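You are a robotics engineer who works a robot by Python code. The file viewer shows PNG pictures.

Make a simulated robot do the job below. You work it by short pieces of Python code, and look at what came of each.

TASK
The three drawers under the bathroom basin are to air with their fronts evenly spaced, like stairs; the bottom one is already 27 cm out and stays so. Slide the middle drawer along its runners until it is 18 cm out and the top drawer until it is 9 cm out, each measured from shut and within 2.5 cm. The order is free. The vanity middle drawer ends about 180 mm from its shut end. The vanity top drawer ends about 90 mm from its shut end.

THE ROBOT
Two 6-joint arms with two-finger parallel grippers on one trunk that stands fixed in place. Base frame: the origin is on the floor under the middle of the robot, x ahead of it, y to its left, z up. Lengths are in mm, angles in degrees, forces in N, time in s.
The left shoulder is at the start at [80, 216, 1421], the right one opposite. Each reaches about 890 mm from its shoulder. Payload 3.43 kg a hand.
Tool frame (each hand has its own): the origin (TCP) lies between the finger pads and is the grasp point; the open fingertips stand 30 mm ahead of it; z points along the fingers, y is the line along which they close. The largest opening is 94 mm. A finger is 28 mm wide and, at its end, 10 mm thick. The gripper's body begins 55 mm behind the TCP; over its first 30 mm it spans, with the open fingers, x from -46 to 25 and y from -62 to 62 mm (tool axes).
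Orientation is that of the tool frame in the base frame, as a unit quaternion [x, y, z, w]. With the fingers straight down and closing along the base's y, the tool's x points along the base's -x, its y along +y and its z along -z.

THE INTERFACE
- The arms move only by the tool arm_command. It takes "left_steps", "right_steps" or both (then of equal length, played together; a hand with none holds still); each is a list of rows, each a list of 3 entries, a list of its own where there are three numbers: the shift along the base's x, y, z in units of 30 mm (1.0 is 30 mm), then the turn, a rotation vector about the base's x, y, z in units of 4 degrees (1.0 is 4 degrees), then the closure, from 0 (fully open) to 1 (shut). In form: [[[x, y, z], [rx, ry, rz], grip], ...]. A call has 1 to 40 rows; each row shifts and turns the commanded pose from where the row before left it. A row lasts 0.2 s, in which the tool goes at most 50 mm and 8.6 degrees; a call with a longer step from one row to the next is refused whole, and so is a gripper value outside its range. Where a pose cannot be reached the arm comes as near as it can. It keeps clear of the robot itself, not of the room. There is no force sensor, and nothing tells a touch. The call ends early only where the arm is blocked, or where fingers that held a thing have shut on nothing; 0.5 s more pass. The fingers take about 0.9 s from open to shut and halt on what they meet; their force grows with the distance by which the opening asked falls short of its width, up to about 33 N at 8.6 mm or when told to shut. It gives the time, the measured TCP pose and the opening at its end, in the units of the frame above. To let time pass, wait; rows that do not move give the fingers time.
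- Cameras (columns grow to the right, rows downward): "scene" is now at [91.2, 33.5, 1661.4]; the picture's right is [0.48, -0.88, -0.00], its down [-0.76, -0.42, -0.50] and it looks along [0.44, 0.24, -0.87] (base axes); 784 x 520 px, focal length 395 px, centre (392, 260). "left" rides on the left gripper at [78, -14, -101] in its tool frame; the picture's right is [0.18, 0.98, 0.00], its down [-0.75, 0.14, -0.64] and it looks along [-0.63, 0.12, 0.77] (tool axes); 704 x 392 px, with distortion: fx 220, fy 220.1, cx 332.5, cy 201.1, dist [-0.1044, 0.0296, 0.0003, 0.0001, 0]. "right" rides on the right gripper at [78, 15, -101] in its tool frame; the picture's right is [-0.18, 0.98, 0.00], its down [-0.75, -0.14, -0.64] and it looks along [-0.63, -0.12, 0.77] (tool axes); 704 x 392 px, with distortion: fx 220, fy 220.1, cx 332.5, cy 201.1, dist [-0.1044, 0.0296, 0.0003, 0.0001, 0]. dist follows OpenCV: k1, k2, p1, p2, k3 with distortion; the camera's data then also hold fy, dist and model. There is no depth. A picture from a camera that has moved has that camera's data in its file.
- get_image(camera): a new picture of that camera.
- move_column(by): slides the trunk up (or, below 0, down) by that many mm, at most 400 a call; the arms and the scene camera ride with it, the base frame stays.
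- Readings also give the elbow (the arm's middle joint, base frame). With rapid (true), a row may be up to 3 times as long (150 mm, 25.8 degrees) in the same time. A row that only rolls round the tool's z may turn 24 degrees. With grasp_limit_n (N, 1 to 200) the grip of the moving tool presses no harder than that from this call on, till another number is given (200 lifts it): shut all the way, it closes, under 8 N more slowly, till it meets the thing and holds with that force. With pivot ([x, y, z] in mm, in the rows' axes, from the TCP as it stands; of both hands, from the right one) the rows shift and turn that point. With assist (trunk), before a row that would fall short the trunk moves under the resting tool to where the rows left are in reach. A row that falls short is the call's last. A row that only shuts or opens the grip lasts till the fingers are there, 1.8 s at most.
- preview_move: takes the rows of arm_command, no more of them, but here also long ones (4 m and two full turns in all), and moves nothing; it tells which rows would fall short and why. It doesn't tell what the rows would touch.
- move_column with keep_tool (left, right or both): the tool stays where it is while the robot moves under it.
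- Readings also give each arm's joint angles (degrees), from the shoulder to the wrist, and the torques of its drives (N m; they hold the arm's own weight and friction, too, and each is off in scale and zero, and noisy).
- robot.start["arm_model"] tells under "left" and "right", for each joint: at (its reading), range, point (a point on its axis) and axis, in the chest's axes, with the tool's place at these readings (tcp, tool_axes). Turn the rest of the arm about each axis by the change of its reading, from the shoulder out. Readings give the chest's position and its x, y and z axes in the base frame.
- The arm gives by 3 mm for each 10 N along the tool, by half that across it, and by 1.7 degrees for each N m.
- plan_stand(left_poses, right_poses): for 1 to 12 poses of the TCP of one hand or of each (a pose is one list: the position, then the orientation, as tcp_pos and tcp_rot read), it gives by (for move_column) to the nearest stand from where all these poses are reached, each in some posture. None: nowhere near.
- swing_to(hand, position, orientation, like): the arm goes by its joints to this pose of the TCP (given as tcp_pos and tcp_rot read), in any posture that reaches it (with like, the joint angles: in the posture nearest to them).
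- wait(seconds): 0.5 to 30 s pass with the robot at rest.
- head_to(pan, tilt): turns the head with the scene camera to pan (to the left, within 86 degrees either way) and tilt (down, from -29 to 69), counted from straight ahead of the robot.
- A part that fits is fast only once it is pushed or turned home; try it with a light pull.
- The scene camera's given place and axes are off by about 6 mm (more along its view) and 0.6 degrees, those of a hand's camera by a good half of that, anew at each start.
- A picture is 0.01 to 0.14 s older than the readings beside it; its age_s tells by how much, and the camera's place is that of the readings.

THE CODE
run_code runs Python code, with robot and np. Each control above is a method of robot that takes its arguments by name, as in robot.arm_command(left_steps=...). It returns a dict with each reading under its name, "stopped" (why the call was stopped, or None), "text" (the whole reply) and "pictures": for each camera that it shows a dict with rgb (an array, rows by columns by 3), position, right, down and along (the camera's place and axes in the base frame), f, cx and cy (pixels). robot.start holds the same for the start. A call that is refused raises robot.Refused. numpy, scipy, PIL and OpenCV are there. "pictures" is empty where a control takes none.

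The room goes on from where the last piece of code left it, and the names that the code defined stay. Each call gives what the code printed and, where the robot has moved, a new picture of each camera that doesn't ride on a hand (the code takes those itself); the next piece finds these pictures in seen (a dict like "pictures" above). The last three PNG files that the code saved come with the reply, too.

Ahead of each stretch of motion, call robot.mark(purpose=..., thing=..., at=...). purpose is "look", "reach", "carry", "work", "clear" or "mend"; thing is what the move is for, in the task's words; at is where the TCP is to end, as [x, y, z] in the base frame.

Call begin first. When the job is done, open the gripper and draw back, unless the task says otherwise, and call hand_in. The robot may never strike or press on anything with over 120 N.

Request:
begin()

```text
The code runs in /workdir/runs/start0.
time_s: 0.0
left_tcp_pos: [536.5, 241.2, 984.8]
left_tcp_rot: [0.001, 1.0, 0.0, 0.0]
left_finger_gap: 93.7
left_joint angles: [3.1, 18.9, 0.0, 96.0, 0.0, -114.9, -3.2]
left_joint torques: [1.12, 15.46, -0.8, 5.15, 0.04, 0.01, 0.23]
left_elbow: [232.8, 223.2, 1089.9]
right_tcp_pos: [566.0, -228.4, 944.7]
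right_tcp_rot: [0.0, 1.0, 0.0, 0.0]
right_finger_gap: 94.1
right_joint angles: [1.6, 21.9, 0.0, 83.9, 0.0, -105.8, -1.6]
right_joint torques: [0.16, 14.95, 0.22, 6.58, 0.09, -0.21, 0.01]
right_elbow: [251.9, -217.6, 1097.7]
trunk travel left (down, up): [-752.0, 88.0]
chest position: [1.2, -0.3, 1421.3]
chest axes: [[1.0, -0.0002, -0.0003], [0.0002, 1.0, 0.0], [0.0003, 0.0, 1.0]]
head pan, tilt: [28.9, 60.1]
at 0 s; pictures: scene
```

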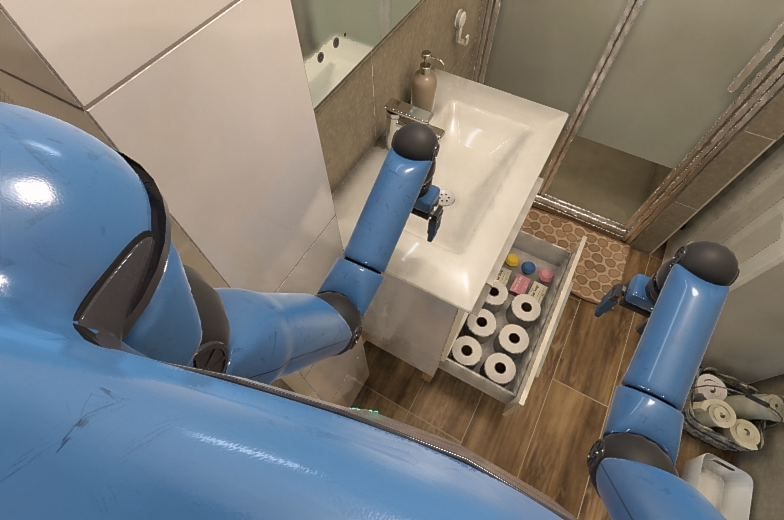

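```python
from PIL import Image
import cv2, json
print(robot.start.keys())
print(robot.start['arm_model'])
P={}
for c in ['scene','left','right']:
    r=robot.get_image(camera=c)
    p=r['pictures'][c]; P[c]=p
    print(c,{k:v for k,v in p.items() if k!='rgb'})
    Image.fromarray(p['rgb']).resize((p['rgb'].shape[1]*2,p['rgb'].shape[0]*2),Image.LANCZOS).save(f'{c}0.png')
```

```text
dict_keys(['stopped', 'text', 'time_s', 'left_tcp_pos', 'left_tcp_rot', 'left_finger_gap', 'left_joint angles', 'left_joint torques', 'left_elbow', 'right_tcp_pos', 'right_tcp_rot', 'right_finger_gap', 'right_joint angles', 'right_joint torques', 'right_elbow', 'trunk travel left (down, up)', 'chest position', 'chest axes', 'head pan, tilt', 'pictures', 'arm_model'])
{'left': {'at': [3.14, 18.92, 0.0, 95.99, 0.0, -114.92, -3.15], 'range': [[-107.0, 107.0], [-66.0, 124.0], [0.0, 0.0], [2.0, 147.0], [-164.0, 164.0], [-115.0, 115.0], [-172.0, 172.0]], 'point': [[79.6, 215.6, 102.1], [79.6, 215.6, 0.2], [114.9, 217.6, -102.6], [232.0, 224.0, -330.6], [339.6, 229.9, -321.3], [535.1, 240.6, -230.3], [535.2, 240.6, -300.3]], 'axis': [[-0.0003, 0.0, 1.0], [0.0548, -0.9985, 0.0], [0.0, 0.0, 0.0], [0.0548, -0.9985, 0.0], [-0.9055, -0.0497, -0.4215], [0.0548, -0.9985, 0.0], [-0.0002, 0.0, 1.0]], 'slides': [False, False, False, False, False, False, False], 'tcp': [535.2, 240.6, -435.3], 'tool_axes': [[-1.0, 0.0002, -0.0002], [0.0002, 1.0, 0.0], [0.0002, 0.0, -1.0]]}, 'right': {'at': [1.59, 21.92, 0.0, 83.88, -0.01, -105.8, -1.57], 'range': [[-107.0, 107.0], [-66.0, 124.0], [0.0, 0.0], [2.0, 147.0], [-164.0, 164.0], [-115.0, 115.0], [-172.0, 172.0]], 'point': [[79.6, -215.6, 102.1], [79.6, -215.6, 0.2], [120.2, -216.8, -100.6], [249.3, -220.3, -322.1], [357.1, -223.3, -330.0], [564.8, -229.1, -271.2], [564.8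, -229.1, -341.2]], 'axis': [[0.0003, 0.0, -1.0], [-0.0277, -0.9996, 0.0], [0.0, 0.0, 0.0], [-0.0277, -0.9996, 0.0], [0.9618, -0.0267, 0.2726], [-0.0278, -0.9996, 0.0001], [0.0003, -0.0001, -1.0]], 'slides': [False, False, False, False, False, False, False], 'tcp': [564.9, -229.1, -476.2], 'tool_axes': [[-1.0, 0.0003, -0.0003], [0.0003, 1.0, -0.0001], [0.0003, -0.0001, -1.0]]}}
scene {'position': array([  91.2,   33.5, 1661.4]), 'right': array([ 4.828e-01, -8.757e-01, -1.000e-04]), 'down': array([-0.7594, -0.4186, -0.4982]), 'along': array([ 0.4362,  0.2406, -0.8671]), 'f': 395.1, 'cx': 392.0, 'cy': 260.0, 'age_s': 0.031}
left {'position': array([ 460.1,  226.7, 1085.3]), 'right': array([-1.834e-01,  9.831e-01, -4.000e-04]), 'down': array([0.7537, 0.1409, 0.6421]), 'along': array([ 0.6312,  0.1175, -0.7667]), 'f': 220.0, 'cx': 332.5, 'cy': 201.1, 'fy': 220.1, 'dist': array([-1.044e-01,  2.960e-02,  3.000e-04,  1.000e-04,  0.000e+00]), 'model': 'radial', 'age_s': 0.032}
right {'position': array([ 487.2, -214.7, 1044.4]), 'right': array([ 0.185 ,  0.9827, -0.0011]), 'down': array([ 0.7538, -0.1412,  0.6417]), 'along': array([ 0.6304, -0.1196, -0.7669]), 'f': 220.0, 'cx': 332.5, 'cy': 201.1, 'fy': 220.1, 'dist': array([-1.044e-01,  2.960e-02,  3.000e-04,  1.000e-04,  0.000e+00]), 'model': 'radial', 'age_s': 0.036}
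at 0 s; pictures: scene0.png, left0.png, right0.png
```

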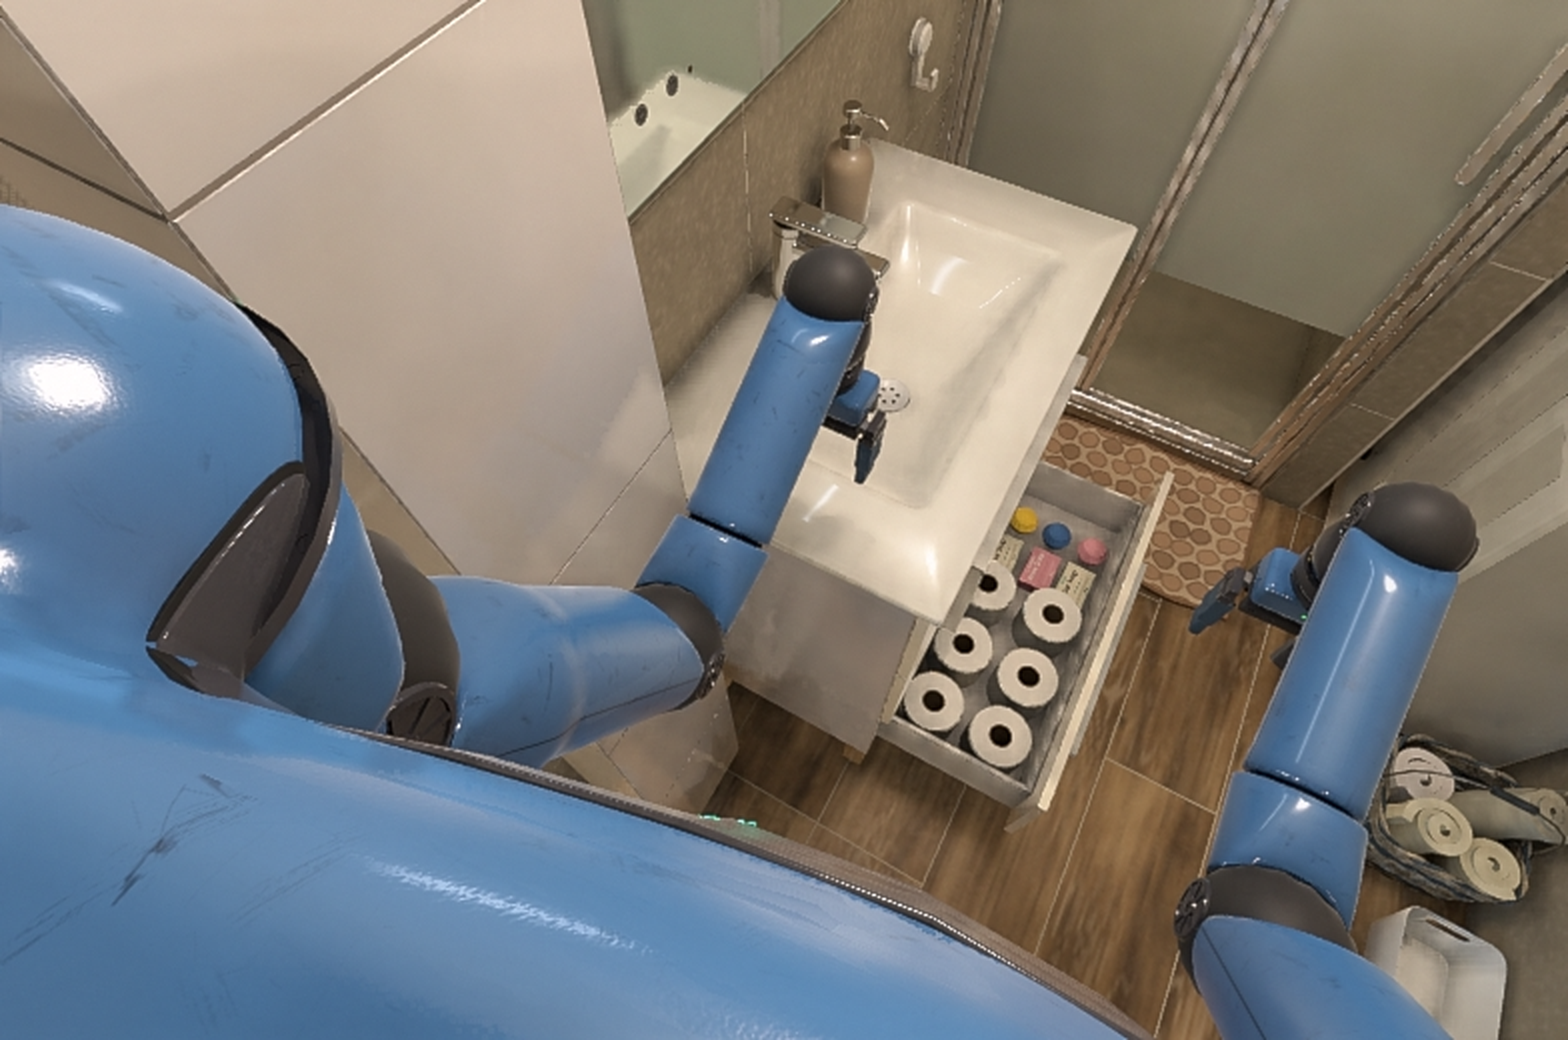

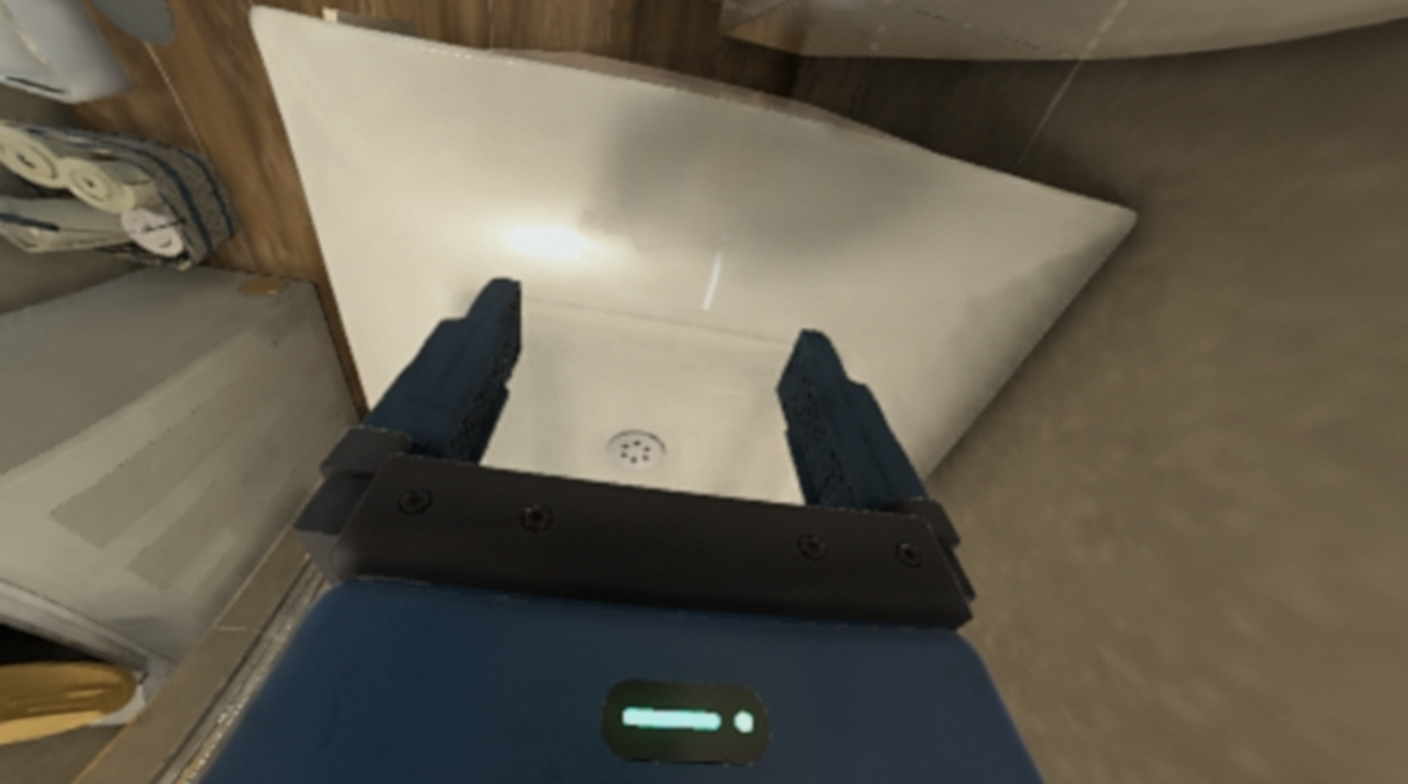

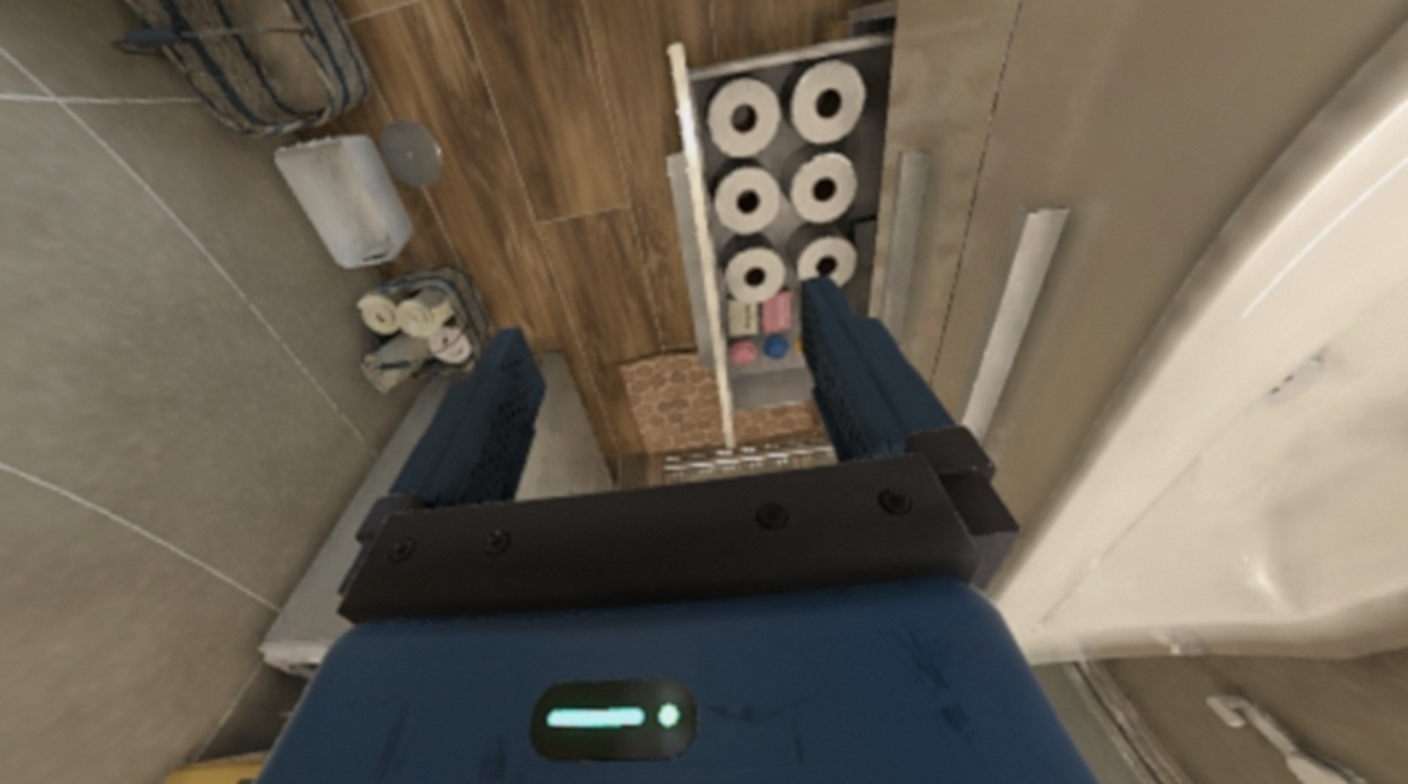

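```python
from scipy.spatial.transform import Rotation as R
def crop(p,box,s,name,grid=True):
    im=Image.fromarray(p['rgb']).crop(box).resize(((box[2]-box[0])*s,(box[3]-box[1])*s),Image.BICUBIC)
    a=np.array(im)
    if grid:
        st=20 if s<6 else 10
        for x in range((box[0]//st+1)*st,box[2],st):
            X=int((x-box[0]+.5)*s); cv2.line(a,(X,0),(X,8),(255,0,0),1); cv2.putText(a,str(x),(X-12,20),0,.4,(255,0,0),1)
        for y in range((box[1]//st+1)*st,box[3],st):
            Y=int((y-box[1]+.5)*s); cv2.line(a,(0,Y),(8,Y),(255,0,0),1); cv2.putText(a,str(y),(10,Y+4),0,.4,(255,0,0),1)
    Image.fromarray(a).save(name)
def ray(p,u,v):
    if 'dist' in p:
        K=np.array([[p['f'],0,p['cx']],[0,p['fy'],p['cy']],[0,0,1]])
        xy=cv2.undistortPointsIter(np.array([[[u,v]]],float),K,np.array(p['dist']),None,None,(cv2.TERM_CRITERIA_COUNT|cv2.TERM_CRITERIA_EPS,100,1e-9))[0,0]
    else: xy=[(u-p['cx'])/p['f'],(v-p['cy'])/p['f']]
    d=p['right']*xy[0]+p['down']*xy[1]+p['along']
    return np.array(p['position']),d/np.linalg.norm(d)
def proj(p,X):
    d=np.array(X,float)-p['position']; z=d@p['along']; x=d@p['right']/z; y=d@p['down']/z
    if 'dist' in p:
        k1,k2,p1,p2,k3=p['dist']; r2=x*x+y*y; q=1+k1*r2+k2*r2*r2+k3*r2**3
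        x,y=x*q+2*p1*x*y+p2*(r2+2*x*x),y*q+p1*(r2+2*y*y)+2*p2*x*y
    return np.array([p['cx']+p['f']*x,p['cy']+p.get('fy',p['f'])*y])
def tri(*obs):
    A=np.zeros((3,3));b=np.zeros(3);rs=[ray(*o) for o in obs]
    for o,d in rs:
        M=np.eye(3)-np.outer(d,d);A+=M;b+=M@o
    X=np.linalg.solve(A,b)
    return X.round(1),[round(float(np.linalg.norm(np.cross(X-o,d))),1) for o,d in rs]
def hit(p,u,v,ax,val):
    o,d=ray(p,u,v);return (o+d*(val-o[ax])/d[ax]).round(1)
crop(P['scene'],(420,160,620,430),5,'a.png')
crop(P['right'],(320,0,580,240),5,'b.png')
```

```text
at 0 s; pictures: a.png, b.png
```

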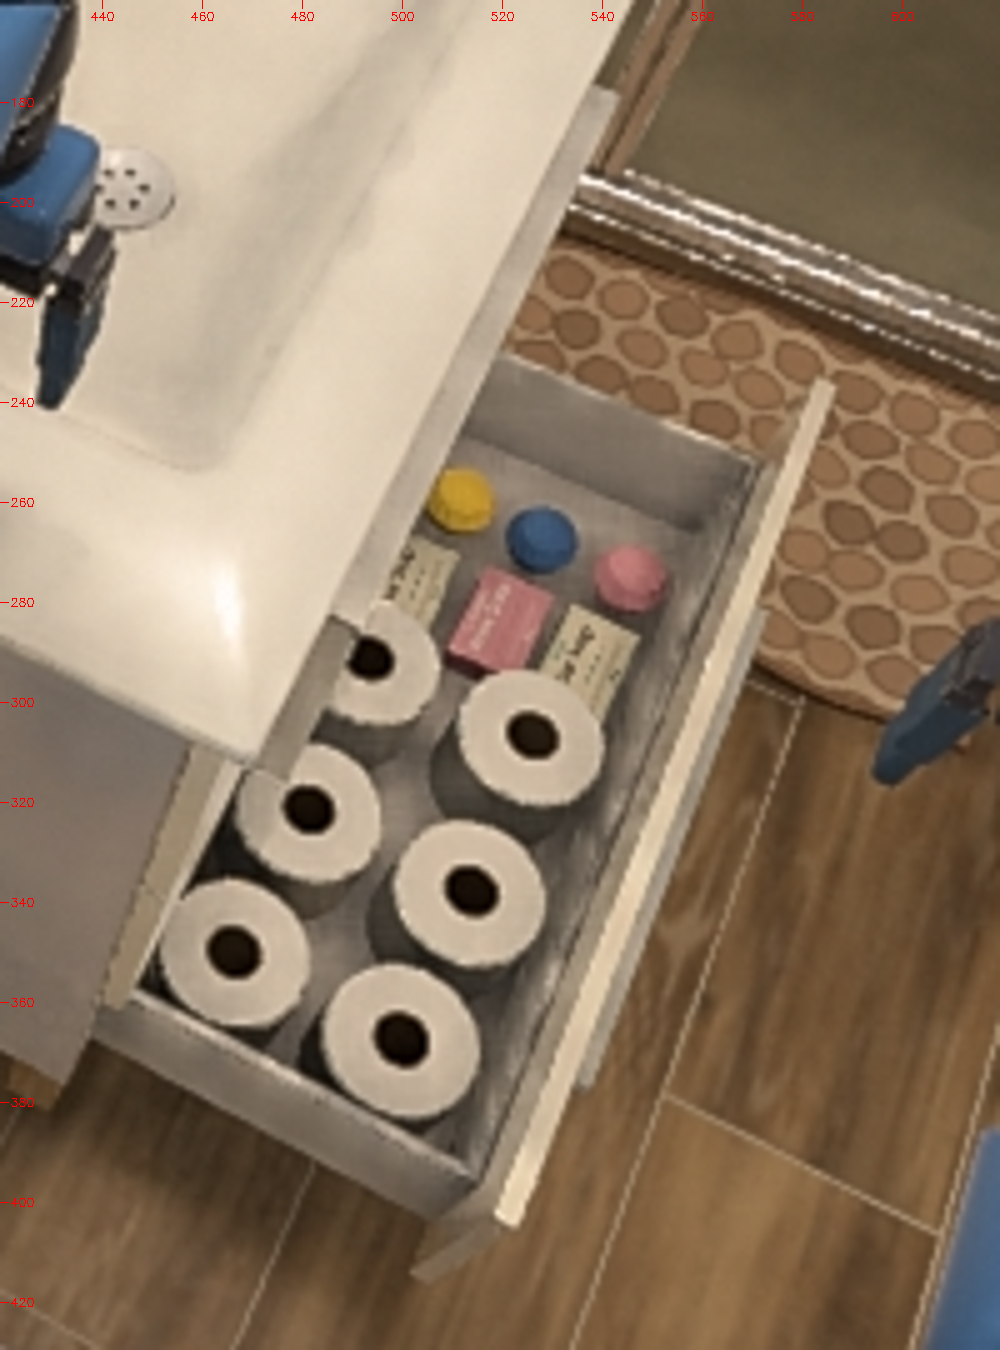

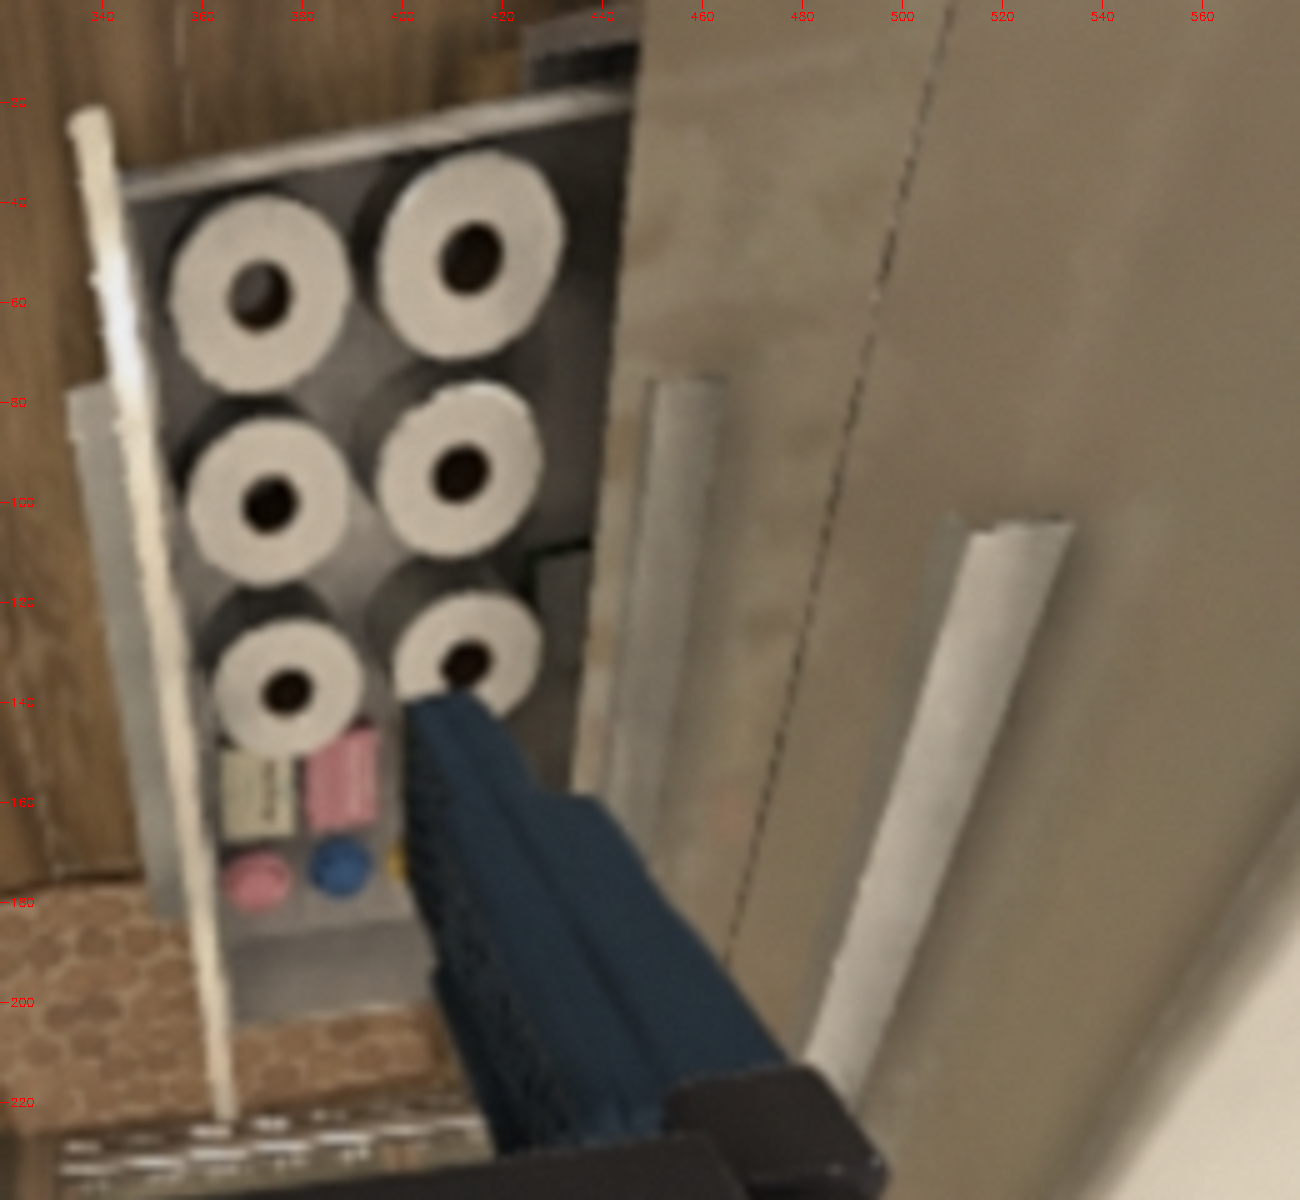

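```python
S=P['scene'];Rr=P['right'];L=P['left']
def sa(x,y): return (S,420+x/5-.5,160+y/5-.5)
def rb(x,y): return (Rr,320+x/5-.5,y/5-.5)
pairs={'roll1':(sa(401,1040),rb(260,295)),'roll2':(sa(471,890),rb(270,503)),'roll3':(sa(532,735),rb(287,692)),
'roll4':(sa(233,951),rb(471,258)),'roll5':(sa(308,809),rb(461,473)),'roll6':(sa(370,658),rb(466,664)),
'pink':(sa(630,577),rb(257,880)),'blue':(sa(542,538),rb(340,866)),
'bot front near top outer':(sa(518,1226),rb(72,112)),'bot front far top outer':(sa(835,385),rb(215,1118)),
'bot handle near outer':(sa(592,1090),rb(68,392)),'bot handle far outer':(sa(768,612),rb(155,918)),
'mid handle near outer':(sa(287,782),rb(652,378)),'top handle near outer':(sa(360,628),rb(970,533))}
for k,v in pairs.items(): print(k,tri(*v))
print('basin near front corner',tri((S,471,311.5),(L,125.5,3.5)))
print('drain',tri((S,444.5,197),(L,317.5,225)))
crop(P['right'],(480,85,560,145),14,'a.png')
crop(P['scene'],(455,265,515,335),14,'b.png')
```

```text
roll1 (array([ 581.1, -117.6,  303.4]), [0.9, 0.9])
roll2 (array([ 700.4, -122.2,  312.4]), [0.4, 0.4])
roll3 (array([ 832.9, -120.4,  313.3]), [1.5, 1.5])
roll4 (array([582.7,   7.4, 300.7]), [0.4, 0.4])
roll5 (array([704.1,   1.8, 304.9]), [0.8, 0.8])
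roll6 (array([835.8,   7.2, 308.7]), [2.0, 2.0])
pink (array([1032.8, -149.6,  252.3]), [4.1, 4.1])
blue (array([1038.2,  -76.4,  243.3]), [4.8, 4.8])
bot front near top outer (array([ 475.4, -210.8,  396.1]), [0.9, 0.9])
bot front far top outer (array([1187.8, -216.9,  377.3]), [5.3, 5.3])
bot handle near outer (array([ 611. , -240. ,  309.3]), [3.3, 3.3])
bot handle far outer (array([1001.8, -239.3,  329.7]), [4.5, 4.5])
mid handle near outer (array([615.3,  24.1, 519.2]), [2.7, 2.7])
top handle near outer (array([618. ,  26.6, 730.9]), [0.7, 0.7])
basin near front corner (array([473.9,  43.3, 838.4]), [0.3, 0.3])
drain (array([821.1, 258.5, 737.6]), [1.2, 1.2])
at 0 s; pictures: a.png, b.png
```

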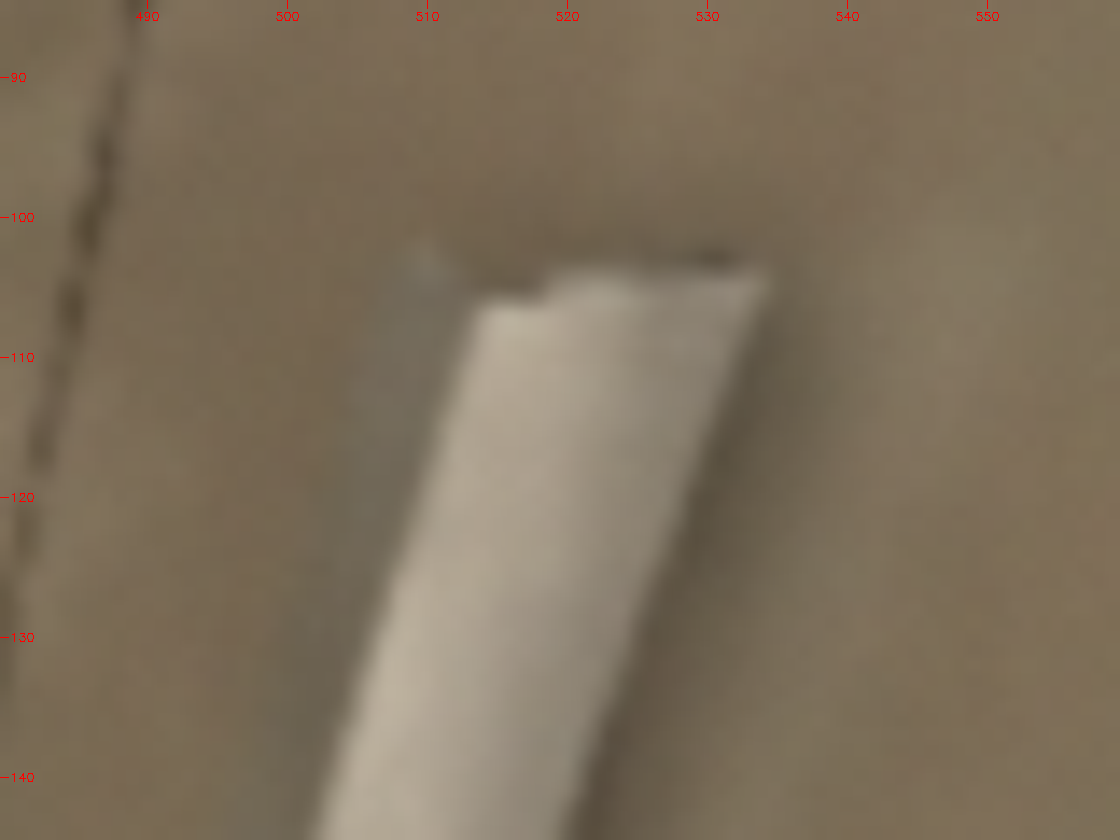

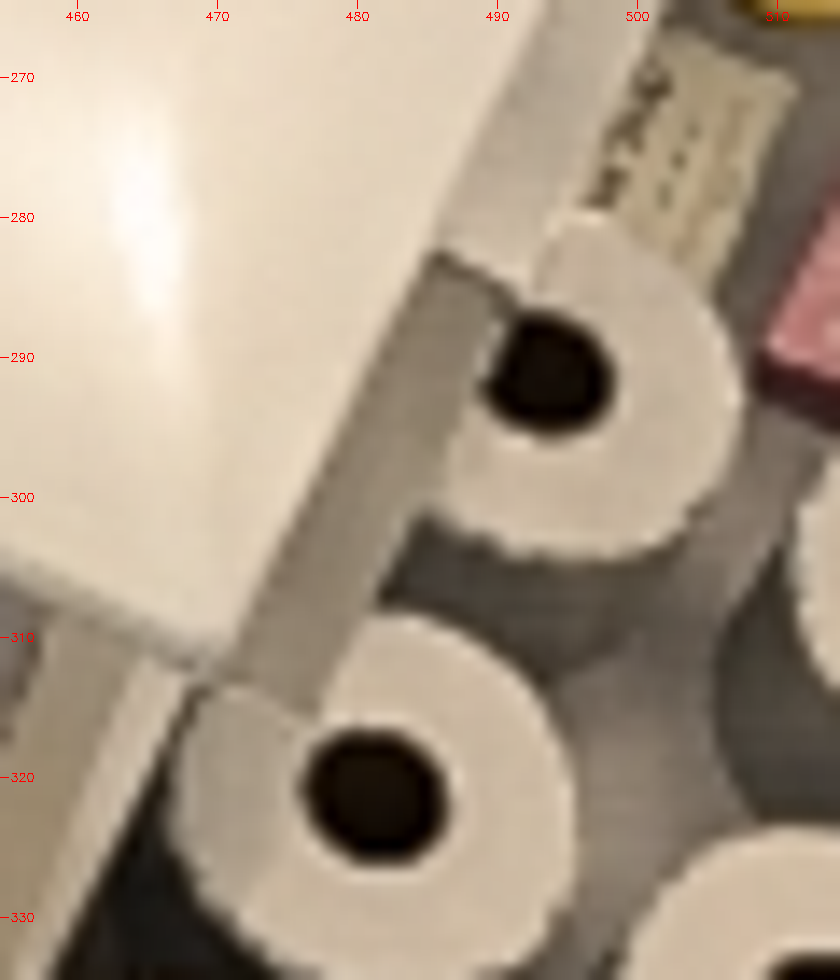

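```python
for n,(u,v) in {'outer bottom':(509,102),'outer top':(513.7,106.3),'lip inner top':(518,106.3),'plate':(519,104),'root':(534.5,103.8)}.items():
    print(n,hit(Rr,u,v,0,618),hit(Rr,u,v,1,26),hit(Rr,u,v,1,55))
# edges in right cam
for n,pts in {'gap top/mid':[(950,5),(880,280),(800,630),(730,950)],'mid bottom':[(645,5),(612,370),(575,780)],'mid root':[(725,378),(665,860)],'top root':[(1075,523),(850,1095)]}.items():
    print(n,[hit(*rb(*q),1,55).tolist() for q in pts])
for n,pts in {'top outer':[(970,533),(805,1060)],'mid outer':[(655,378),(610,790)]}.items():
    print(n,[hit(*rb(*q),1,25).tolist() for q in pts])
print('scene top handle',hit(*sa(360,628),2,731),hit(*sa(620,95),2,731))
print('basin',hit(S,471,311.5,2,838),hit(S,569,114,2,838),hit(S,436,69,2,838))
print('bottom front',hit(*sa(518,1226),2,390),hit(*sa(835,385),2,390))
print('floor things',hit(S,665,245,2,0),hit(S,690,410,2,250),hit(S,705,455,2,300), hit(S,750,380,2,0))
def toolrot(z,x):
    z=np.array(z,float);z/=np.linalg.norm(z);x=np.array(x,float);x-=z*(x@z);x/=np.linalg.norm(x);y=np.cross(z,x)
    return R.from_matrix(np.c_[x,y,z])
for xs in [1,-1]:
    q=toolrot([0,1,0],[xs,0,0]).as_quat().round(4).tolist()
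    for X in [660,720,810]:
        ps=[[X,y,z]+q for y,z in [(15,520),(-165,520),(-220,520),(15,728),(-140,728)]]
        try: print(xs,X,robot.plan_stand(right_poses=ps)['text'])
        except Exception as e: print(e)
```

```text
outer bottom [618.   32.4 711. ] [614.6  26.  719.7] [629.9  55.  680.6]
outer top [618.   27.4 729.9] [617.2  26.  731.8] [632.9  55.  694.1]
lip inner top [618.   32.1 732.2] [614.7  26.  740. ] [630.1  55.  703.3]
plate [618.   38.7 724.4] [611.4  26.  740.5] [626.4  55.  703.9]
root [618.   55.6 732.3] [603.7  26.  766.4] [617.7  55.  733. ]
gap top/mid [[498.3, 55.0, 617.9], [569.4, 55.0, 616.3], [697.1, 55.0, 613.1], [863.9, 55.0, 615.5]]
mid bottom [[480.1, 55.0, 399.3], [634.5, 55.0, 398.0], [885.0, 55.0, 399.9]]
mid root [[617.3, 55.0, 519.9], [861.7, 55.0, 535.0]]
top root [[618.1, 55.0, 733.1], [857.1, 55.0, 726.8]]
top outer [[616.6, 25.0, 732.5], [825.5, 25.0, 732.3]]
mid outer [[613.6, 25.0, 516.8], [820.6, 25.0, 519.8]]
scene top handle [618.7  26.7 731. ] [1038.2   22.7  731. ]
basin [474.4  43.2 838. ] [1216.    37.1  838. ] [1218.1  487.7  838. ]
bottom front [ 476.7 -212.7  390. ] [1182.7 -217.9  390. ]
floor things [1655.4 -649.2    0. ] [ 775.4 -739.9  250. ] [ 634.1 -773.4  300. ] [ 1140.1 -1075.7     0. ]
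1 660 by: -700.0
1 720 by: None
1 810 by: None
-1 660 by: -700.0
-1 720 by: None
-1 810 by: None
at 0 s; pictures: scene
```

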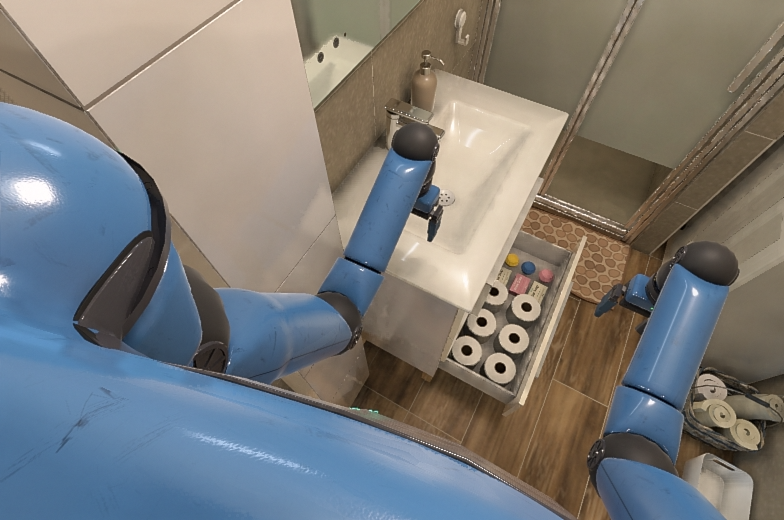

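```python
from scipy.optimize import least_squares
AM=robot.start['arm_model']
def fk(side,q,chest):
    m=AM[side];Rm=np.eye(3);t=np.zeros(3);pts=[]
    for i in range(7):
        p=np.array(m['point'][i]);a=np.array(m['axis'][i])
        pts.append(Rm@p+t+chest)
        if np.linalg.norm(a)<.5: continue
        Ri=R.from_rotvec(a/np.linalg.norm(a)*np.radians(q[i]-m['at'][i])).as_matrix()
        t=t+Rm@(p-Ri@p);Rm=Rm@Ri
    return Rm@np.array(m['tcp'])+t+chest,R.from_matrix(Rm@np.array(m['tool_axes']).T),np.array(pts)
def ik(side,pos,rot,chest,q0):
    idx=[0,1,3,4,5,6];rg=np.array(AM[side]['range'])[idx]
    def f(x):
        q=np.zeros(7);q[idx]=x;p,r,_=fk(side,q,chest)
        return np.r_[p-pos,np.degrees((r*rot.inv()).as_rotvec())*5]
    s=least_squares(f,np.clip(np.array(q0)[idx],rg[:,0]+.01,rg[:,1]-.01),bounds=(rg[:,0],rg[:,1]))
    q=np.zeros(7);q[idx]=s.x;return q,np.linalg.norm(s.fun)
def grot(yaw,pitch=0):
    a=np.radians(yaw);b=np.radians(pitch)
    return toolrot([np.sin(a)*np.cos(b),np.cos(a)*np.cos(b),-np.sin(b)],[-np.cos(a),np.sin(a),0])
for dz in [400,480,560]:
  for yaw,X in [(20,660),(30,660),(40,650)]:
    print('dz',dz,'yaw',yaw)
    for y,z in [(20,512),(-220,512),(20,724),(-140,724)]:
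        ch=np.array([1.2,0,1421.3-dz])
        best=min([ik('right',np.array([X,y,z]),grot(yaw),ch,[0,25,0,50,s,-70,0]) for s in (90,-90)],key=lambda t:t[1]+(t[0][5]>0))
        print('   ',y,z,best[0].round(0),round(best[1],1),fk('right',best[0],ch)[2][3].round(0))
print('pillar floor corner',hit(S,369,375,2,0),hit(L,361,17.5,2,0),hit(L,400,29,2,0), hit(S,352,405,2,0))
print('pillar edge', [hit(S,u,v,1,380) for u,v in [(291,0),(333,195),(369,375),(87,110),(228,285),(0,5)]])
```

```text
dz 400 yaw 20
    20 512 [ -5.  39.   0.  12. 106. -67. -41.] 31.1 [ 338. -192.  765.]
    -220 512 [ 21.  41.   0.  12.  89. -85. -36.] 51.0 [ 329. -311.  773.]
    20 724 [ -5.  26.   0.  73.  86. -65.  10.] 0.0 [ 272. -200.  712.]
    -140 724 [ 13.  28.   0.  70.  89. -83.   8.] 0.0 [ 278. -261.  719.]
dz 400 yaw 30
    20 512 [ -7.  38.   0.  12. 116. -61. -46.] 13.6 [ 329. -184.  757.]
    -220 512 [ 21.  39.   0.  12.  95. -79. -39.] 30.3 [ 322. -307.  764.]
    20 724 [ -7.  21.   0.  81.  81. -54.  15.] 0.0 [ 241. -196.  695.]
    -140 724 [ 12.  22.   0.  79.  86. -72.  12.] 0.0 [ 246. -251.  699.]
dz 400 yaw 40
    20 512 [-10.  27.   0.  30. 123. -50. -45.] 0.0 [ 276. -181.  716.]
    -220 512 [ 20.  37.   0.  12. 103. -75. -43.] 5.5 [ 312. -301.  753.]
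    20 724 [-10.  15.   0.  90.  73. -42.  22.] 0.0 [ 206. -193.  680.]
    -140 724 [ 11.  15.   0.  90.  82. -62.  17.] 0.0 [ 207. -239.  681.]
dz 480 yaw 20
    20 512 [ -5.  32.   0.  38.  99. -67. -22.] 0.0 [ 305. -197.  655.]
    -220 512 [ 21.  46.   0.  12.  89. -90. -32.] 8.6 [ 348. -319.  716.]
    20 724 [ -5.  28.   0.  84.  80. -67.  24.] 0.0 [ 283. -199.  639.]
    -140 724 [ 13.  30.   0.  81.  87. -83.  21.] 0.0 [ 288. -263.  646.]
dz 480 yaw 30
    20 512 [ -7.  24.   0.  52. 100. -54. -18.] 0.0 [ 261. -194.  626.]
    -220 512 [ 21.  32.   0.  38.  93. -81. -20.] 0.0 [ 290. -295.  654.]
    20 724 [ -7.  23.   0.  92.  72. -57.  30.] 0.0 [ 256. -194.  623.]
    -140 724 [ 12.  24.   0.  90.  82. -74.  26.] 0.0 [ 260. -254.  627.]
dz 480 yaw 40
    20 512 [-10.  16.   0.  63. 102. -41. -16.] 0.0 [ 217. -191.  605.]
    -220 512 [ 20.  21.   0.  57.  94. -71. -13.] 0.0 [ 235. -272.  616.]
    20 724 [-10.  18.   0. 100.  61. -47.  40.] 0.0 [ 225. -190.  608.]
    -140 724 [ 11.  18.   0. 100.  75. -64.  31.] 0.0 [ 225. -242.  608.]
dz 560 yaw 20
    20 512 [ -5.  26.   0.  63.  90. -65.  -1.] 0.0 [ 274. -199.  553.]
    -220 512 [ 21.  34.   0.  50.  90. -91.  -6.] 0.0 [ 299. -300.  582.]
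    20 724 [ -5.  33.   0.  91.  75. -70.  37.] 0.0 [ 307. -197.  577.]
    -140 724 [ 13.  34.   0.  88.  86. -84.  33.] 0.0 [ 310. -268.  583.]
dz 560 yaw 30
    20 512 [ -7.  20.   0.  72.  88. -53.   3.] 0.0 [ 241. -196.  535.]
    -220 512 [ 21.  26.   0.  63.  90. -81.  -1.] 0.0 [ 261. -284.  553.]
    20 724 [ -7.  28.   0.  99.  65. -61.  44.] 0.0 [ 285. -191.  561.]
    -140 724 [ 12.  29.   0.  97.  79. -76.  38.] 0.0 [ 287. -260.  564.]
dz 560 yaw 40
    20 512 [-10.  14.   0.  81.  84. -40.   8.] 0.0 [ 204. -194.  519.]
    -220 512 [ 20.  18.   0.  76.  89. -70.   4.] 0.0 [ 219. -266.  528.]
    20 724 [-10.  24.   0. 107.  52. -54.  53.] 0.0 [ 258. -184.  545.]
    -140 724 [ 11.  24.   0. 107.  70. -68.  45.] 0.0 [ 258. -249.  545.]
pillar floor corner [398.3 312.1   0. ] [405.4 330.3   0. ] [410.3 494.9   0. ] [263.1 311.4   0. ]
pillar edge [array([ 471.7,  380. , 1408.9]), array([ 476.1,  380. , 1043.4]), array([ 473.1,  380. , -404.7]), array([ 204.5,  380. , 1443. ]), array([ 203.8,  380. , 1122.3]), array([ 203.5,  380. , 1524.4])]
at 0 s; pictures: none, as the robot has not moved
```

```python
cmd={s:[np.array(robot.start[s+'_tcp_pos'],float),R.from_quat(robot.start[s+'_tcp_rot']),0.0] for s in ('left','right')}
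def ease(n):
    t=np.arange(n+1)/n;return t*t*(3-2*t)
def rows(side,pos=None,rot=None,g=None,n=10):
    p0,r0,g0=cmd[side];pos=p0 if pos is None else np.array(pos,float);rot=r0 if rot is None else rot;g=g0 if g is None else g
    s=ease(n);rv=np.degrees((rot*r0.inv()).as_rotvec())
    return [[((pos-p0)*(s[i+1]-s[i])/30).tolist(),(rv*(s[i+1]-s[i])/4).tolist(),float(g0+(g-g0)*s[i+1])] for i in range(n)],[pos,rot,g]
def show(r):
    for k in ['stopped','time_s','right_tcp_pos','right_tcp_rot','right_finger_gap','right_joint angles','right_joint torques','right_elbow','left_tcp_pos','left_elbow','chest position']: print(k,r.get(k))
lr,lc=rows('left',[365,190,940],n=18)
rr,rc=rows('right',[650,-65,1012],grot(30),0.35,n=18)
print(robot.preview_move(left_steps=lr,right_steps=rr)['text'])
q,e=ik('left',lc[0],lc[1],np.array([1.2,0,1421.3]),AM['left']['at']);print(q.round(),e,fk('left',q,np.array([1.2,0,1421.3]))[2].round())
```

```text
left hand would fall short: row 6 (row 6: joint 5 at its end (1 is at the shoulder); short by 13.0 mm and 0.0 degrees; another posture of the arm reaches the last pose; with assist the robot looks for a place from which the rows are in reach)
[  -5.   -9.    0.  122.    0. -112.    5.] 3.561538168206367e-12 [[  81.  216. 1523.]
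 [  81.  216. 1422.]
 [  63.  217. 1314.]
 [  59.  218. 1058.]
 [ 166.  208. 1063.]
 [ 365.  190. 1145.]
 [ 365.  190. 1075.]]
at 0 s; pictures: scene
```

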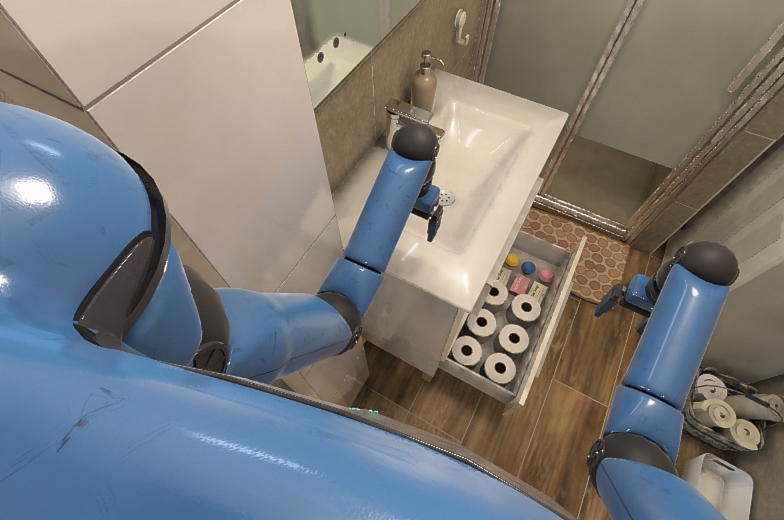

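```python
lr,lc=rows('left',[365,190,935],n=18)
s=ease(18);zz=(935-cmd['left'][0][2])*(1-(1-s)**2)
for i in range(18): lr[i][0][2]=float(zz[i+1]-zz[i])/30
t=robot.preview_move(left_steps=lr,right_steps=rr)['text'];print(t)
def snap(c='right',name=None,s=2):
    p=robot.get_image(camera=c)['pictures'][c]
    Image.fromarray(p['rgb']).resize((p['rgb'].shape[1]*s,p['rgb'].shape[0]*s),Image.BICUBIC).save(name or c+'.png');return p
if 'would fall short' not in t:
    robot.mark(purpose='reach',thing='vanity middle drawer',at=[650,-65,1012])
    r=robot.arm_command(left_steps=lr,right_steps=rr);cmd['left']=lc;cmd['right']=rc;show(r)
    R1=snap();L1=snap('left')
```

```text
every row is in reach
stopped None
time_s 4.1
right_tcp_pos [649.2, -65.3, 1010.9]
right_tcp_rot [0.182, 0.681, 0.685, 0.183]
right_finger_gap 60.9
right_joint angles [3.4, 20.0, 0.0, 61.6, 94.4, -63.9, -9.4]
right_joint torques [-0.13, 14.35, 0.47, 7.39, 1.12, -0.33, 0.03]
right_elbow [238.3, -223.6, 1092.3]
left_tcp_pos [363.6, 189.6, 935.7]
left_elbow [59.9, 219.8, 1057.6]
chest position [1.2, -0.2, 1421.3]
at 4 s; pictures: scene, right.png, left.png
```

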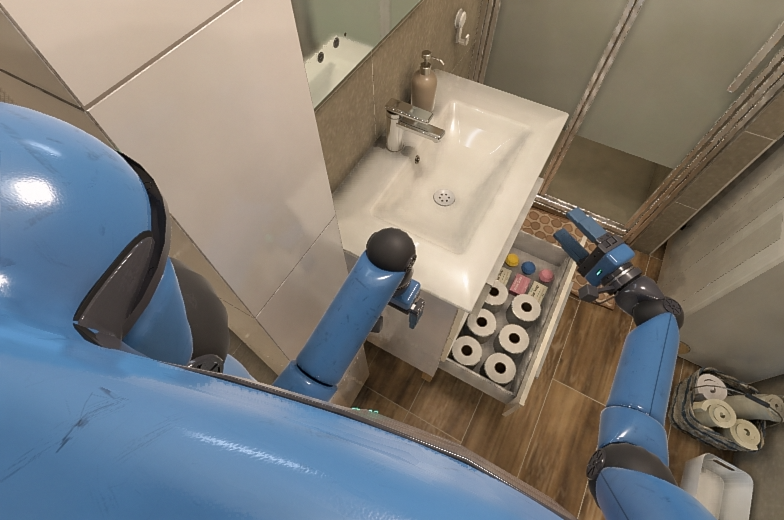

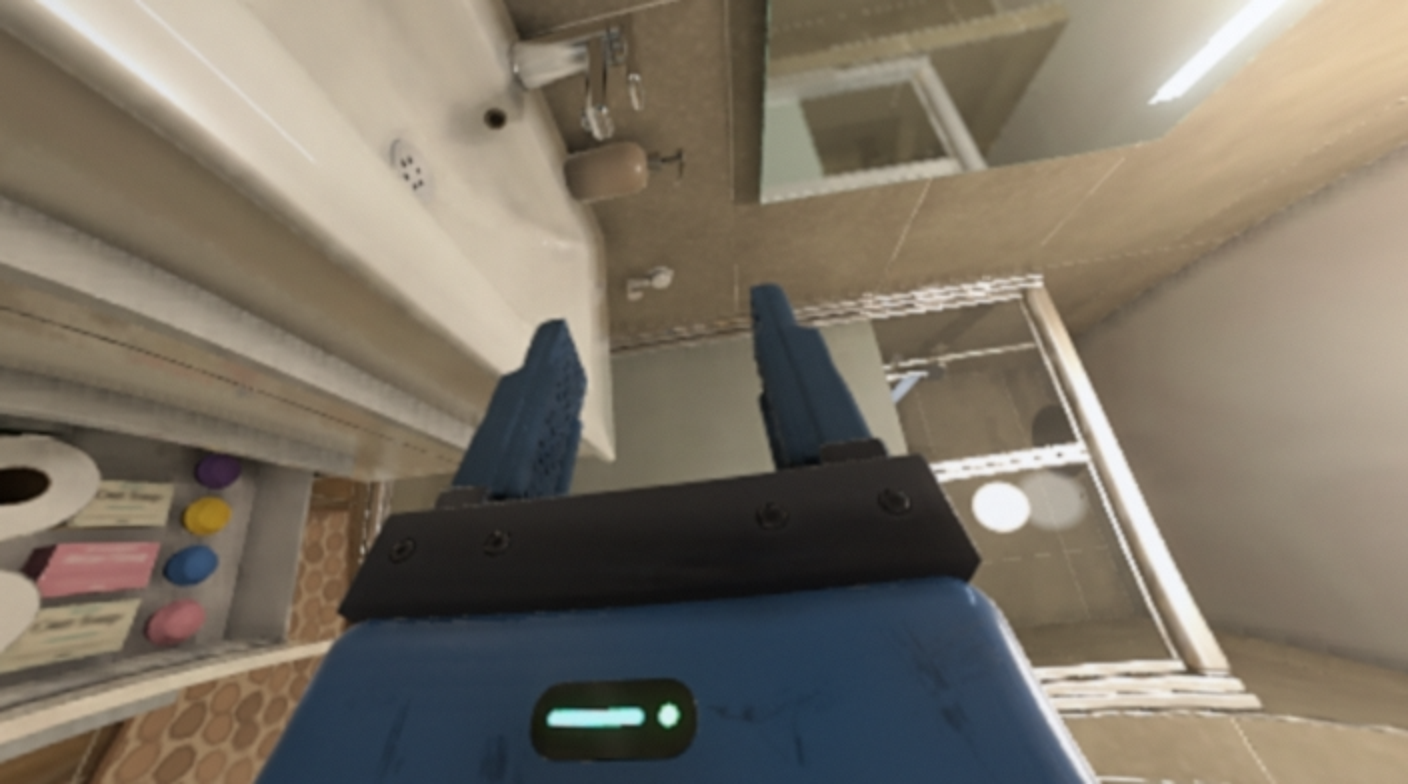

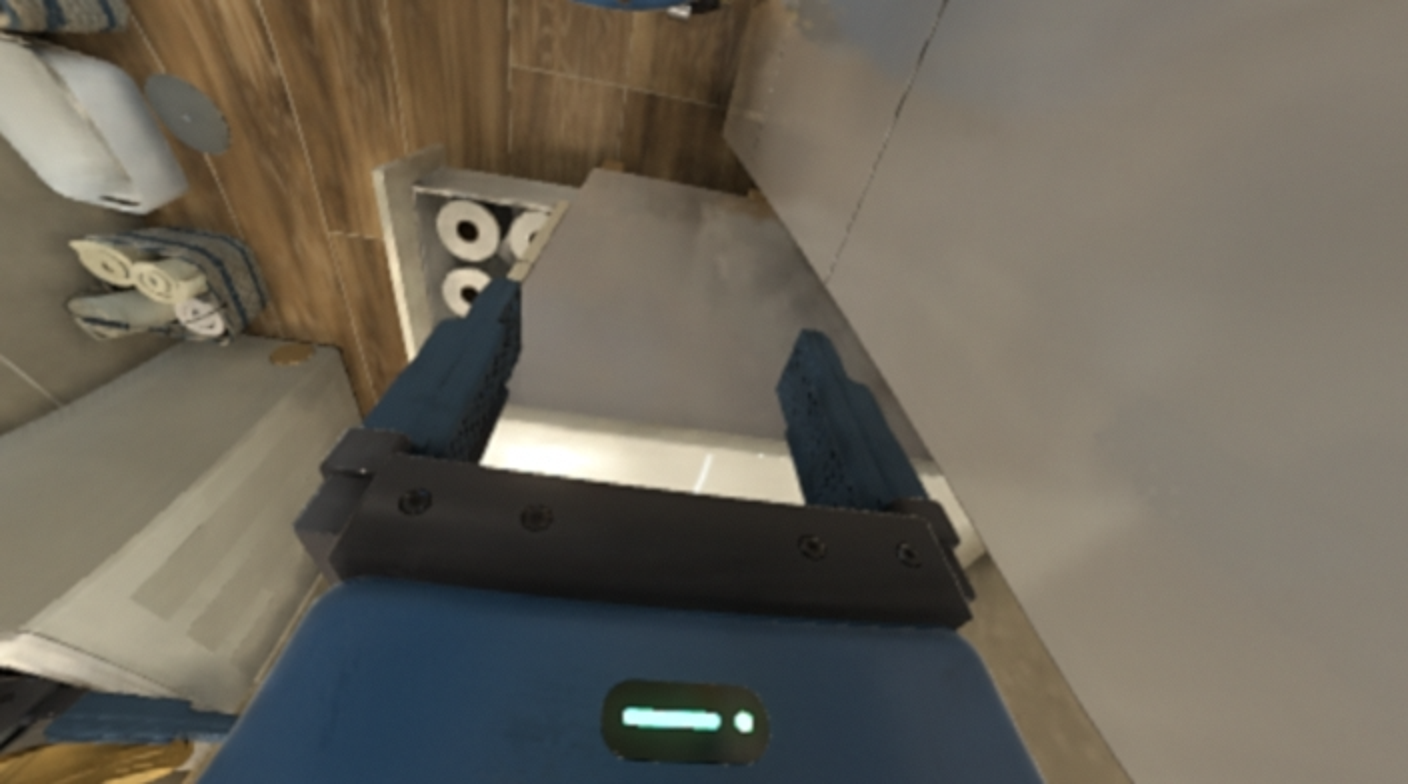

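```python
S1=seen['scene']
robot.mark(purpose='reach',thing='vanity middle drawer',at=[650,-65,512])
r=robot.move_column(by=-290);show(r)
R2=snap();L2=snap('left')
```

```text
stopped None
time_s 8.0
right_tcp_pos [649.2, -66.2, 722.1]
right_tcp_rot [0.182, 0.682, 0.685, 0.183]
right_finger_gap 60.9
right_joint angles [3.4, 20.0, 0.0, 61.9, 94.2, -63.8, -9.1]
right_joint torques [0.46, 15.2, 0.54, 6.71, 1.21, -0.45, -0.03]
right_elbow [239.1, -225.3, 804.3]
left_tcp_pos [364.4, 188.9, 646.8]
left_elbow [56.7, 218.7, 766.3]
chest position [0.3, -0.5, 1130.7]
at 8 s; pictures: scene, right.png, left.png
```

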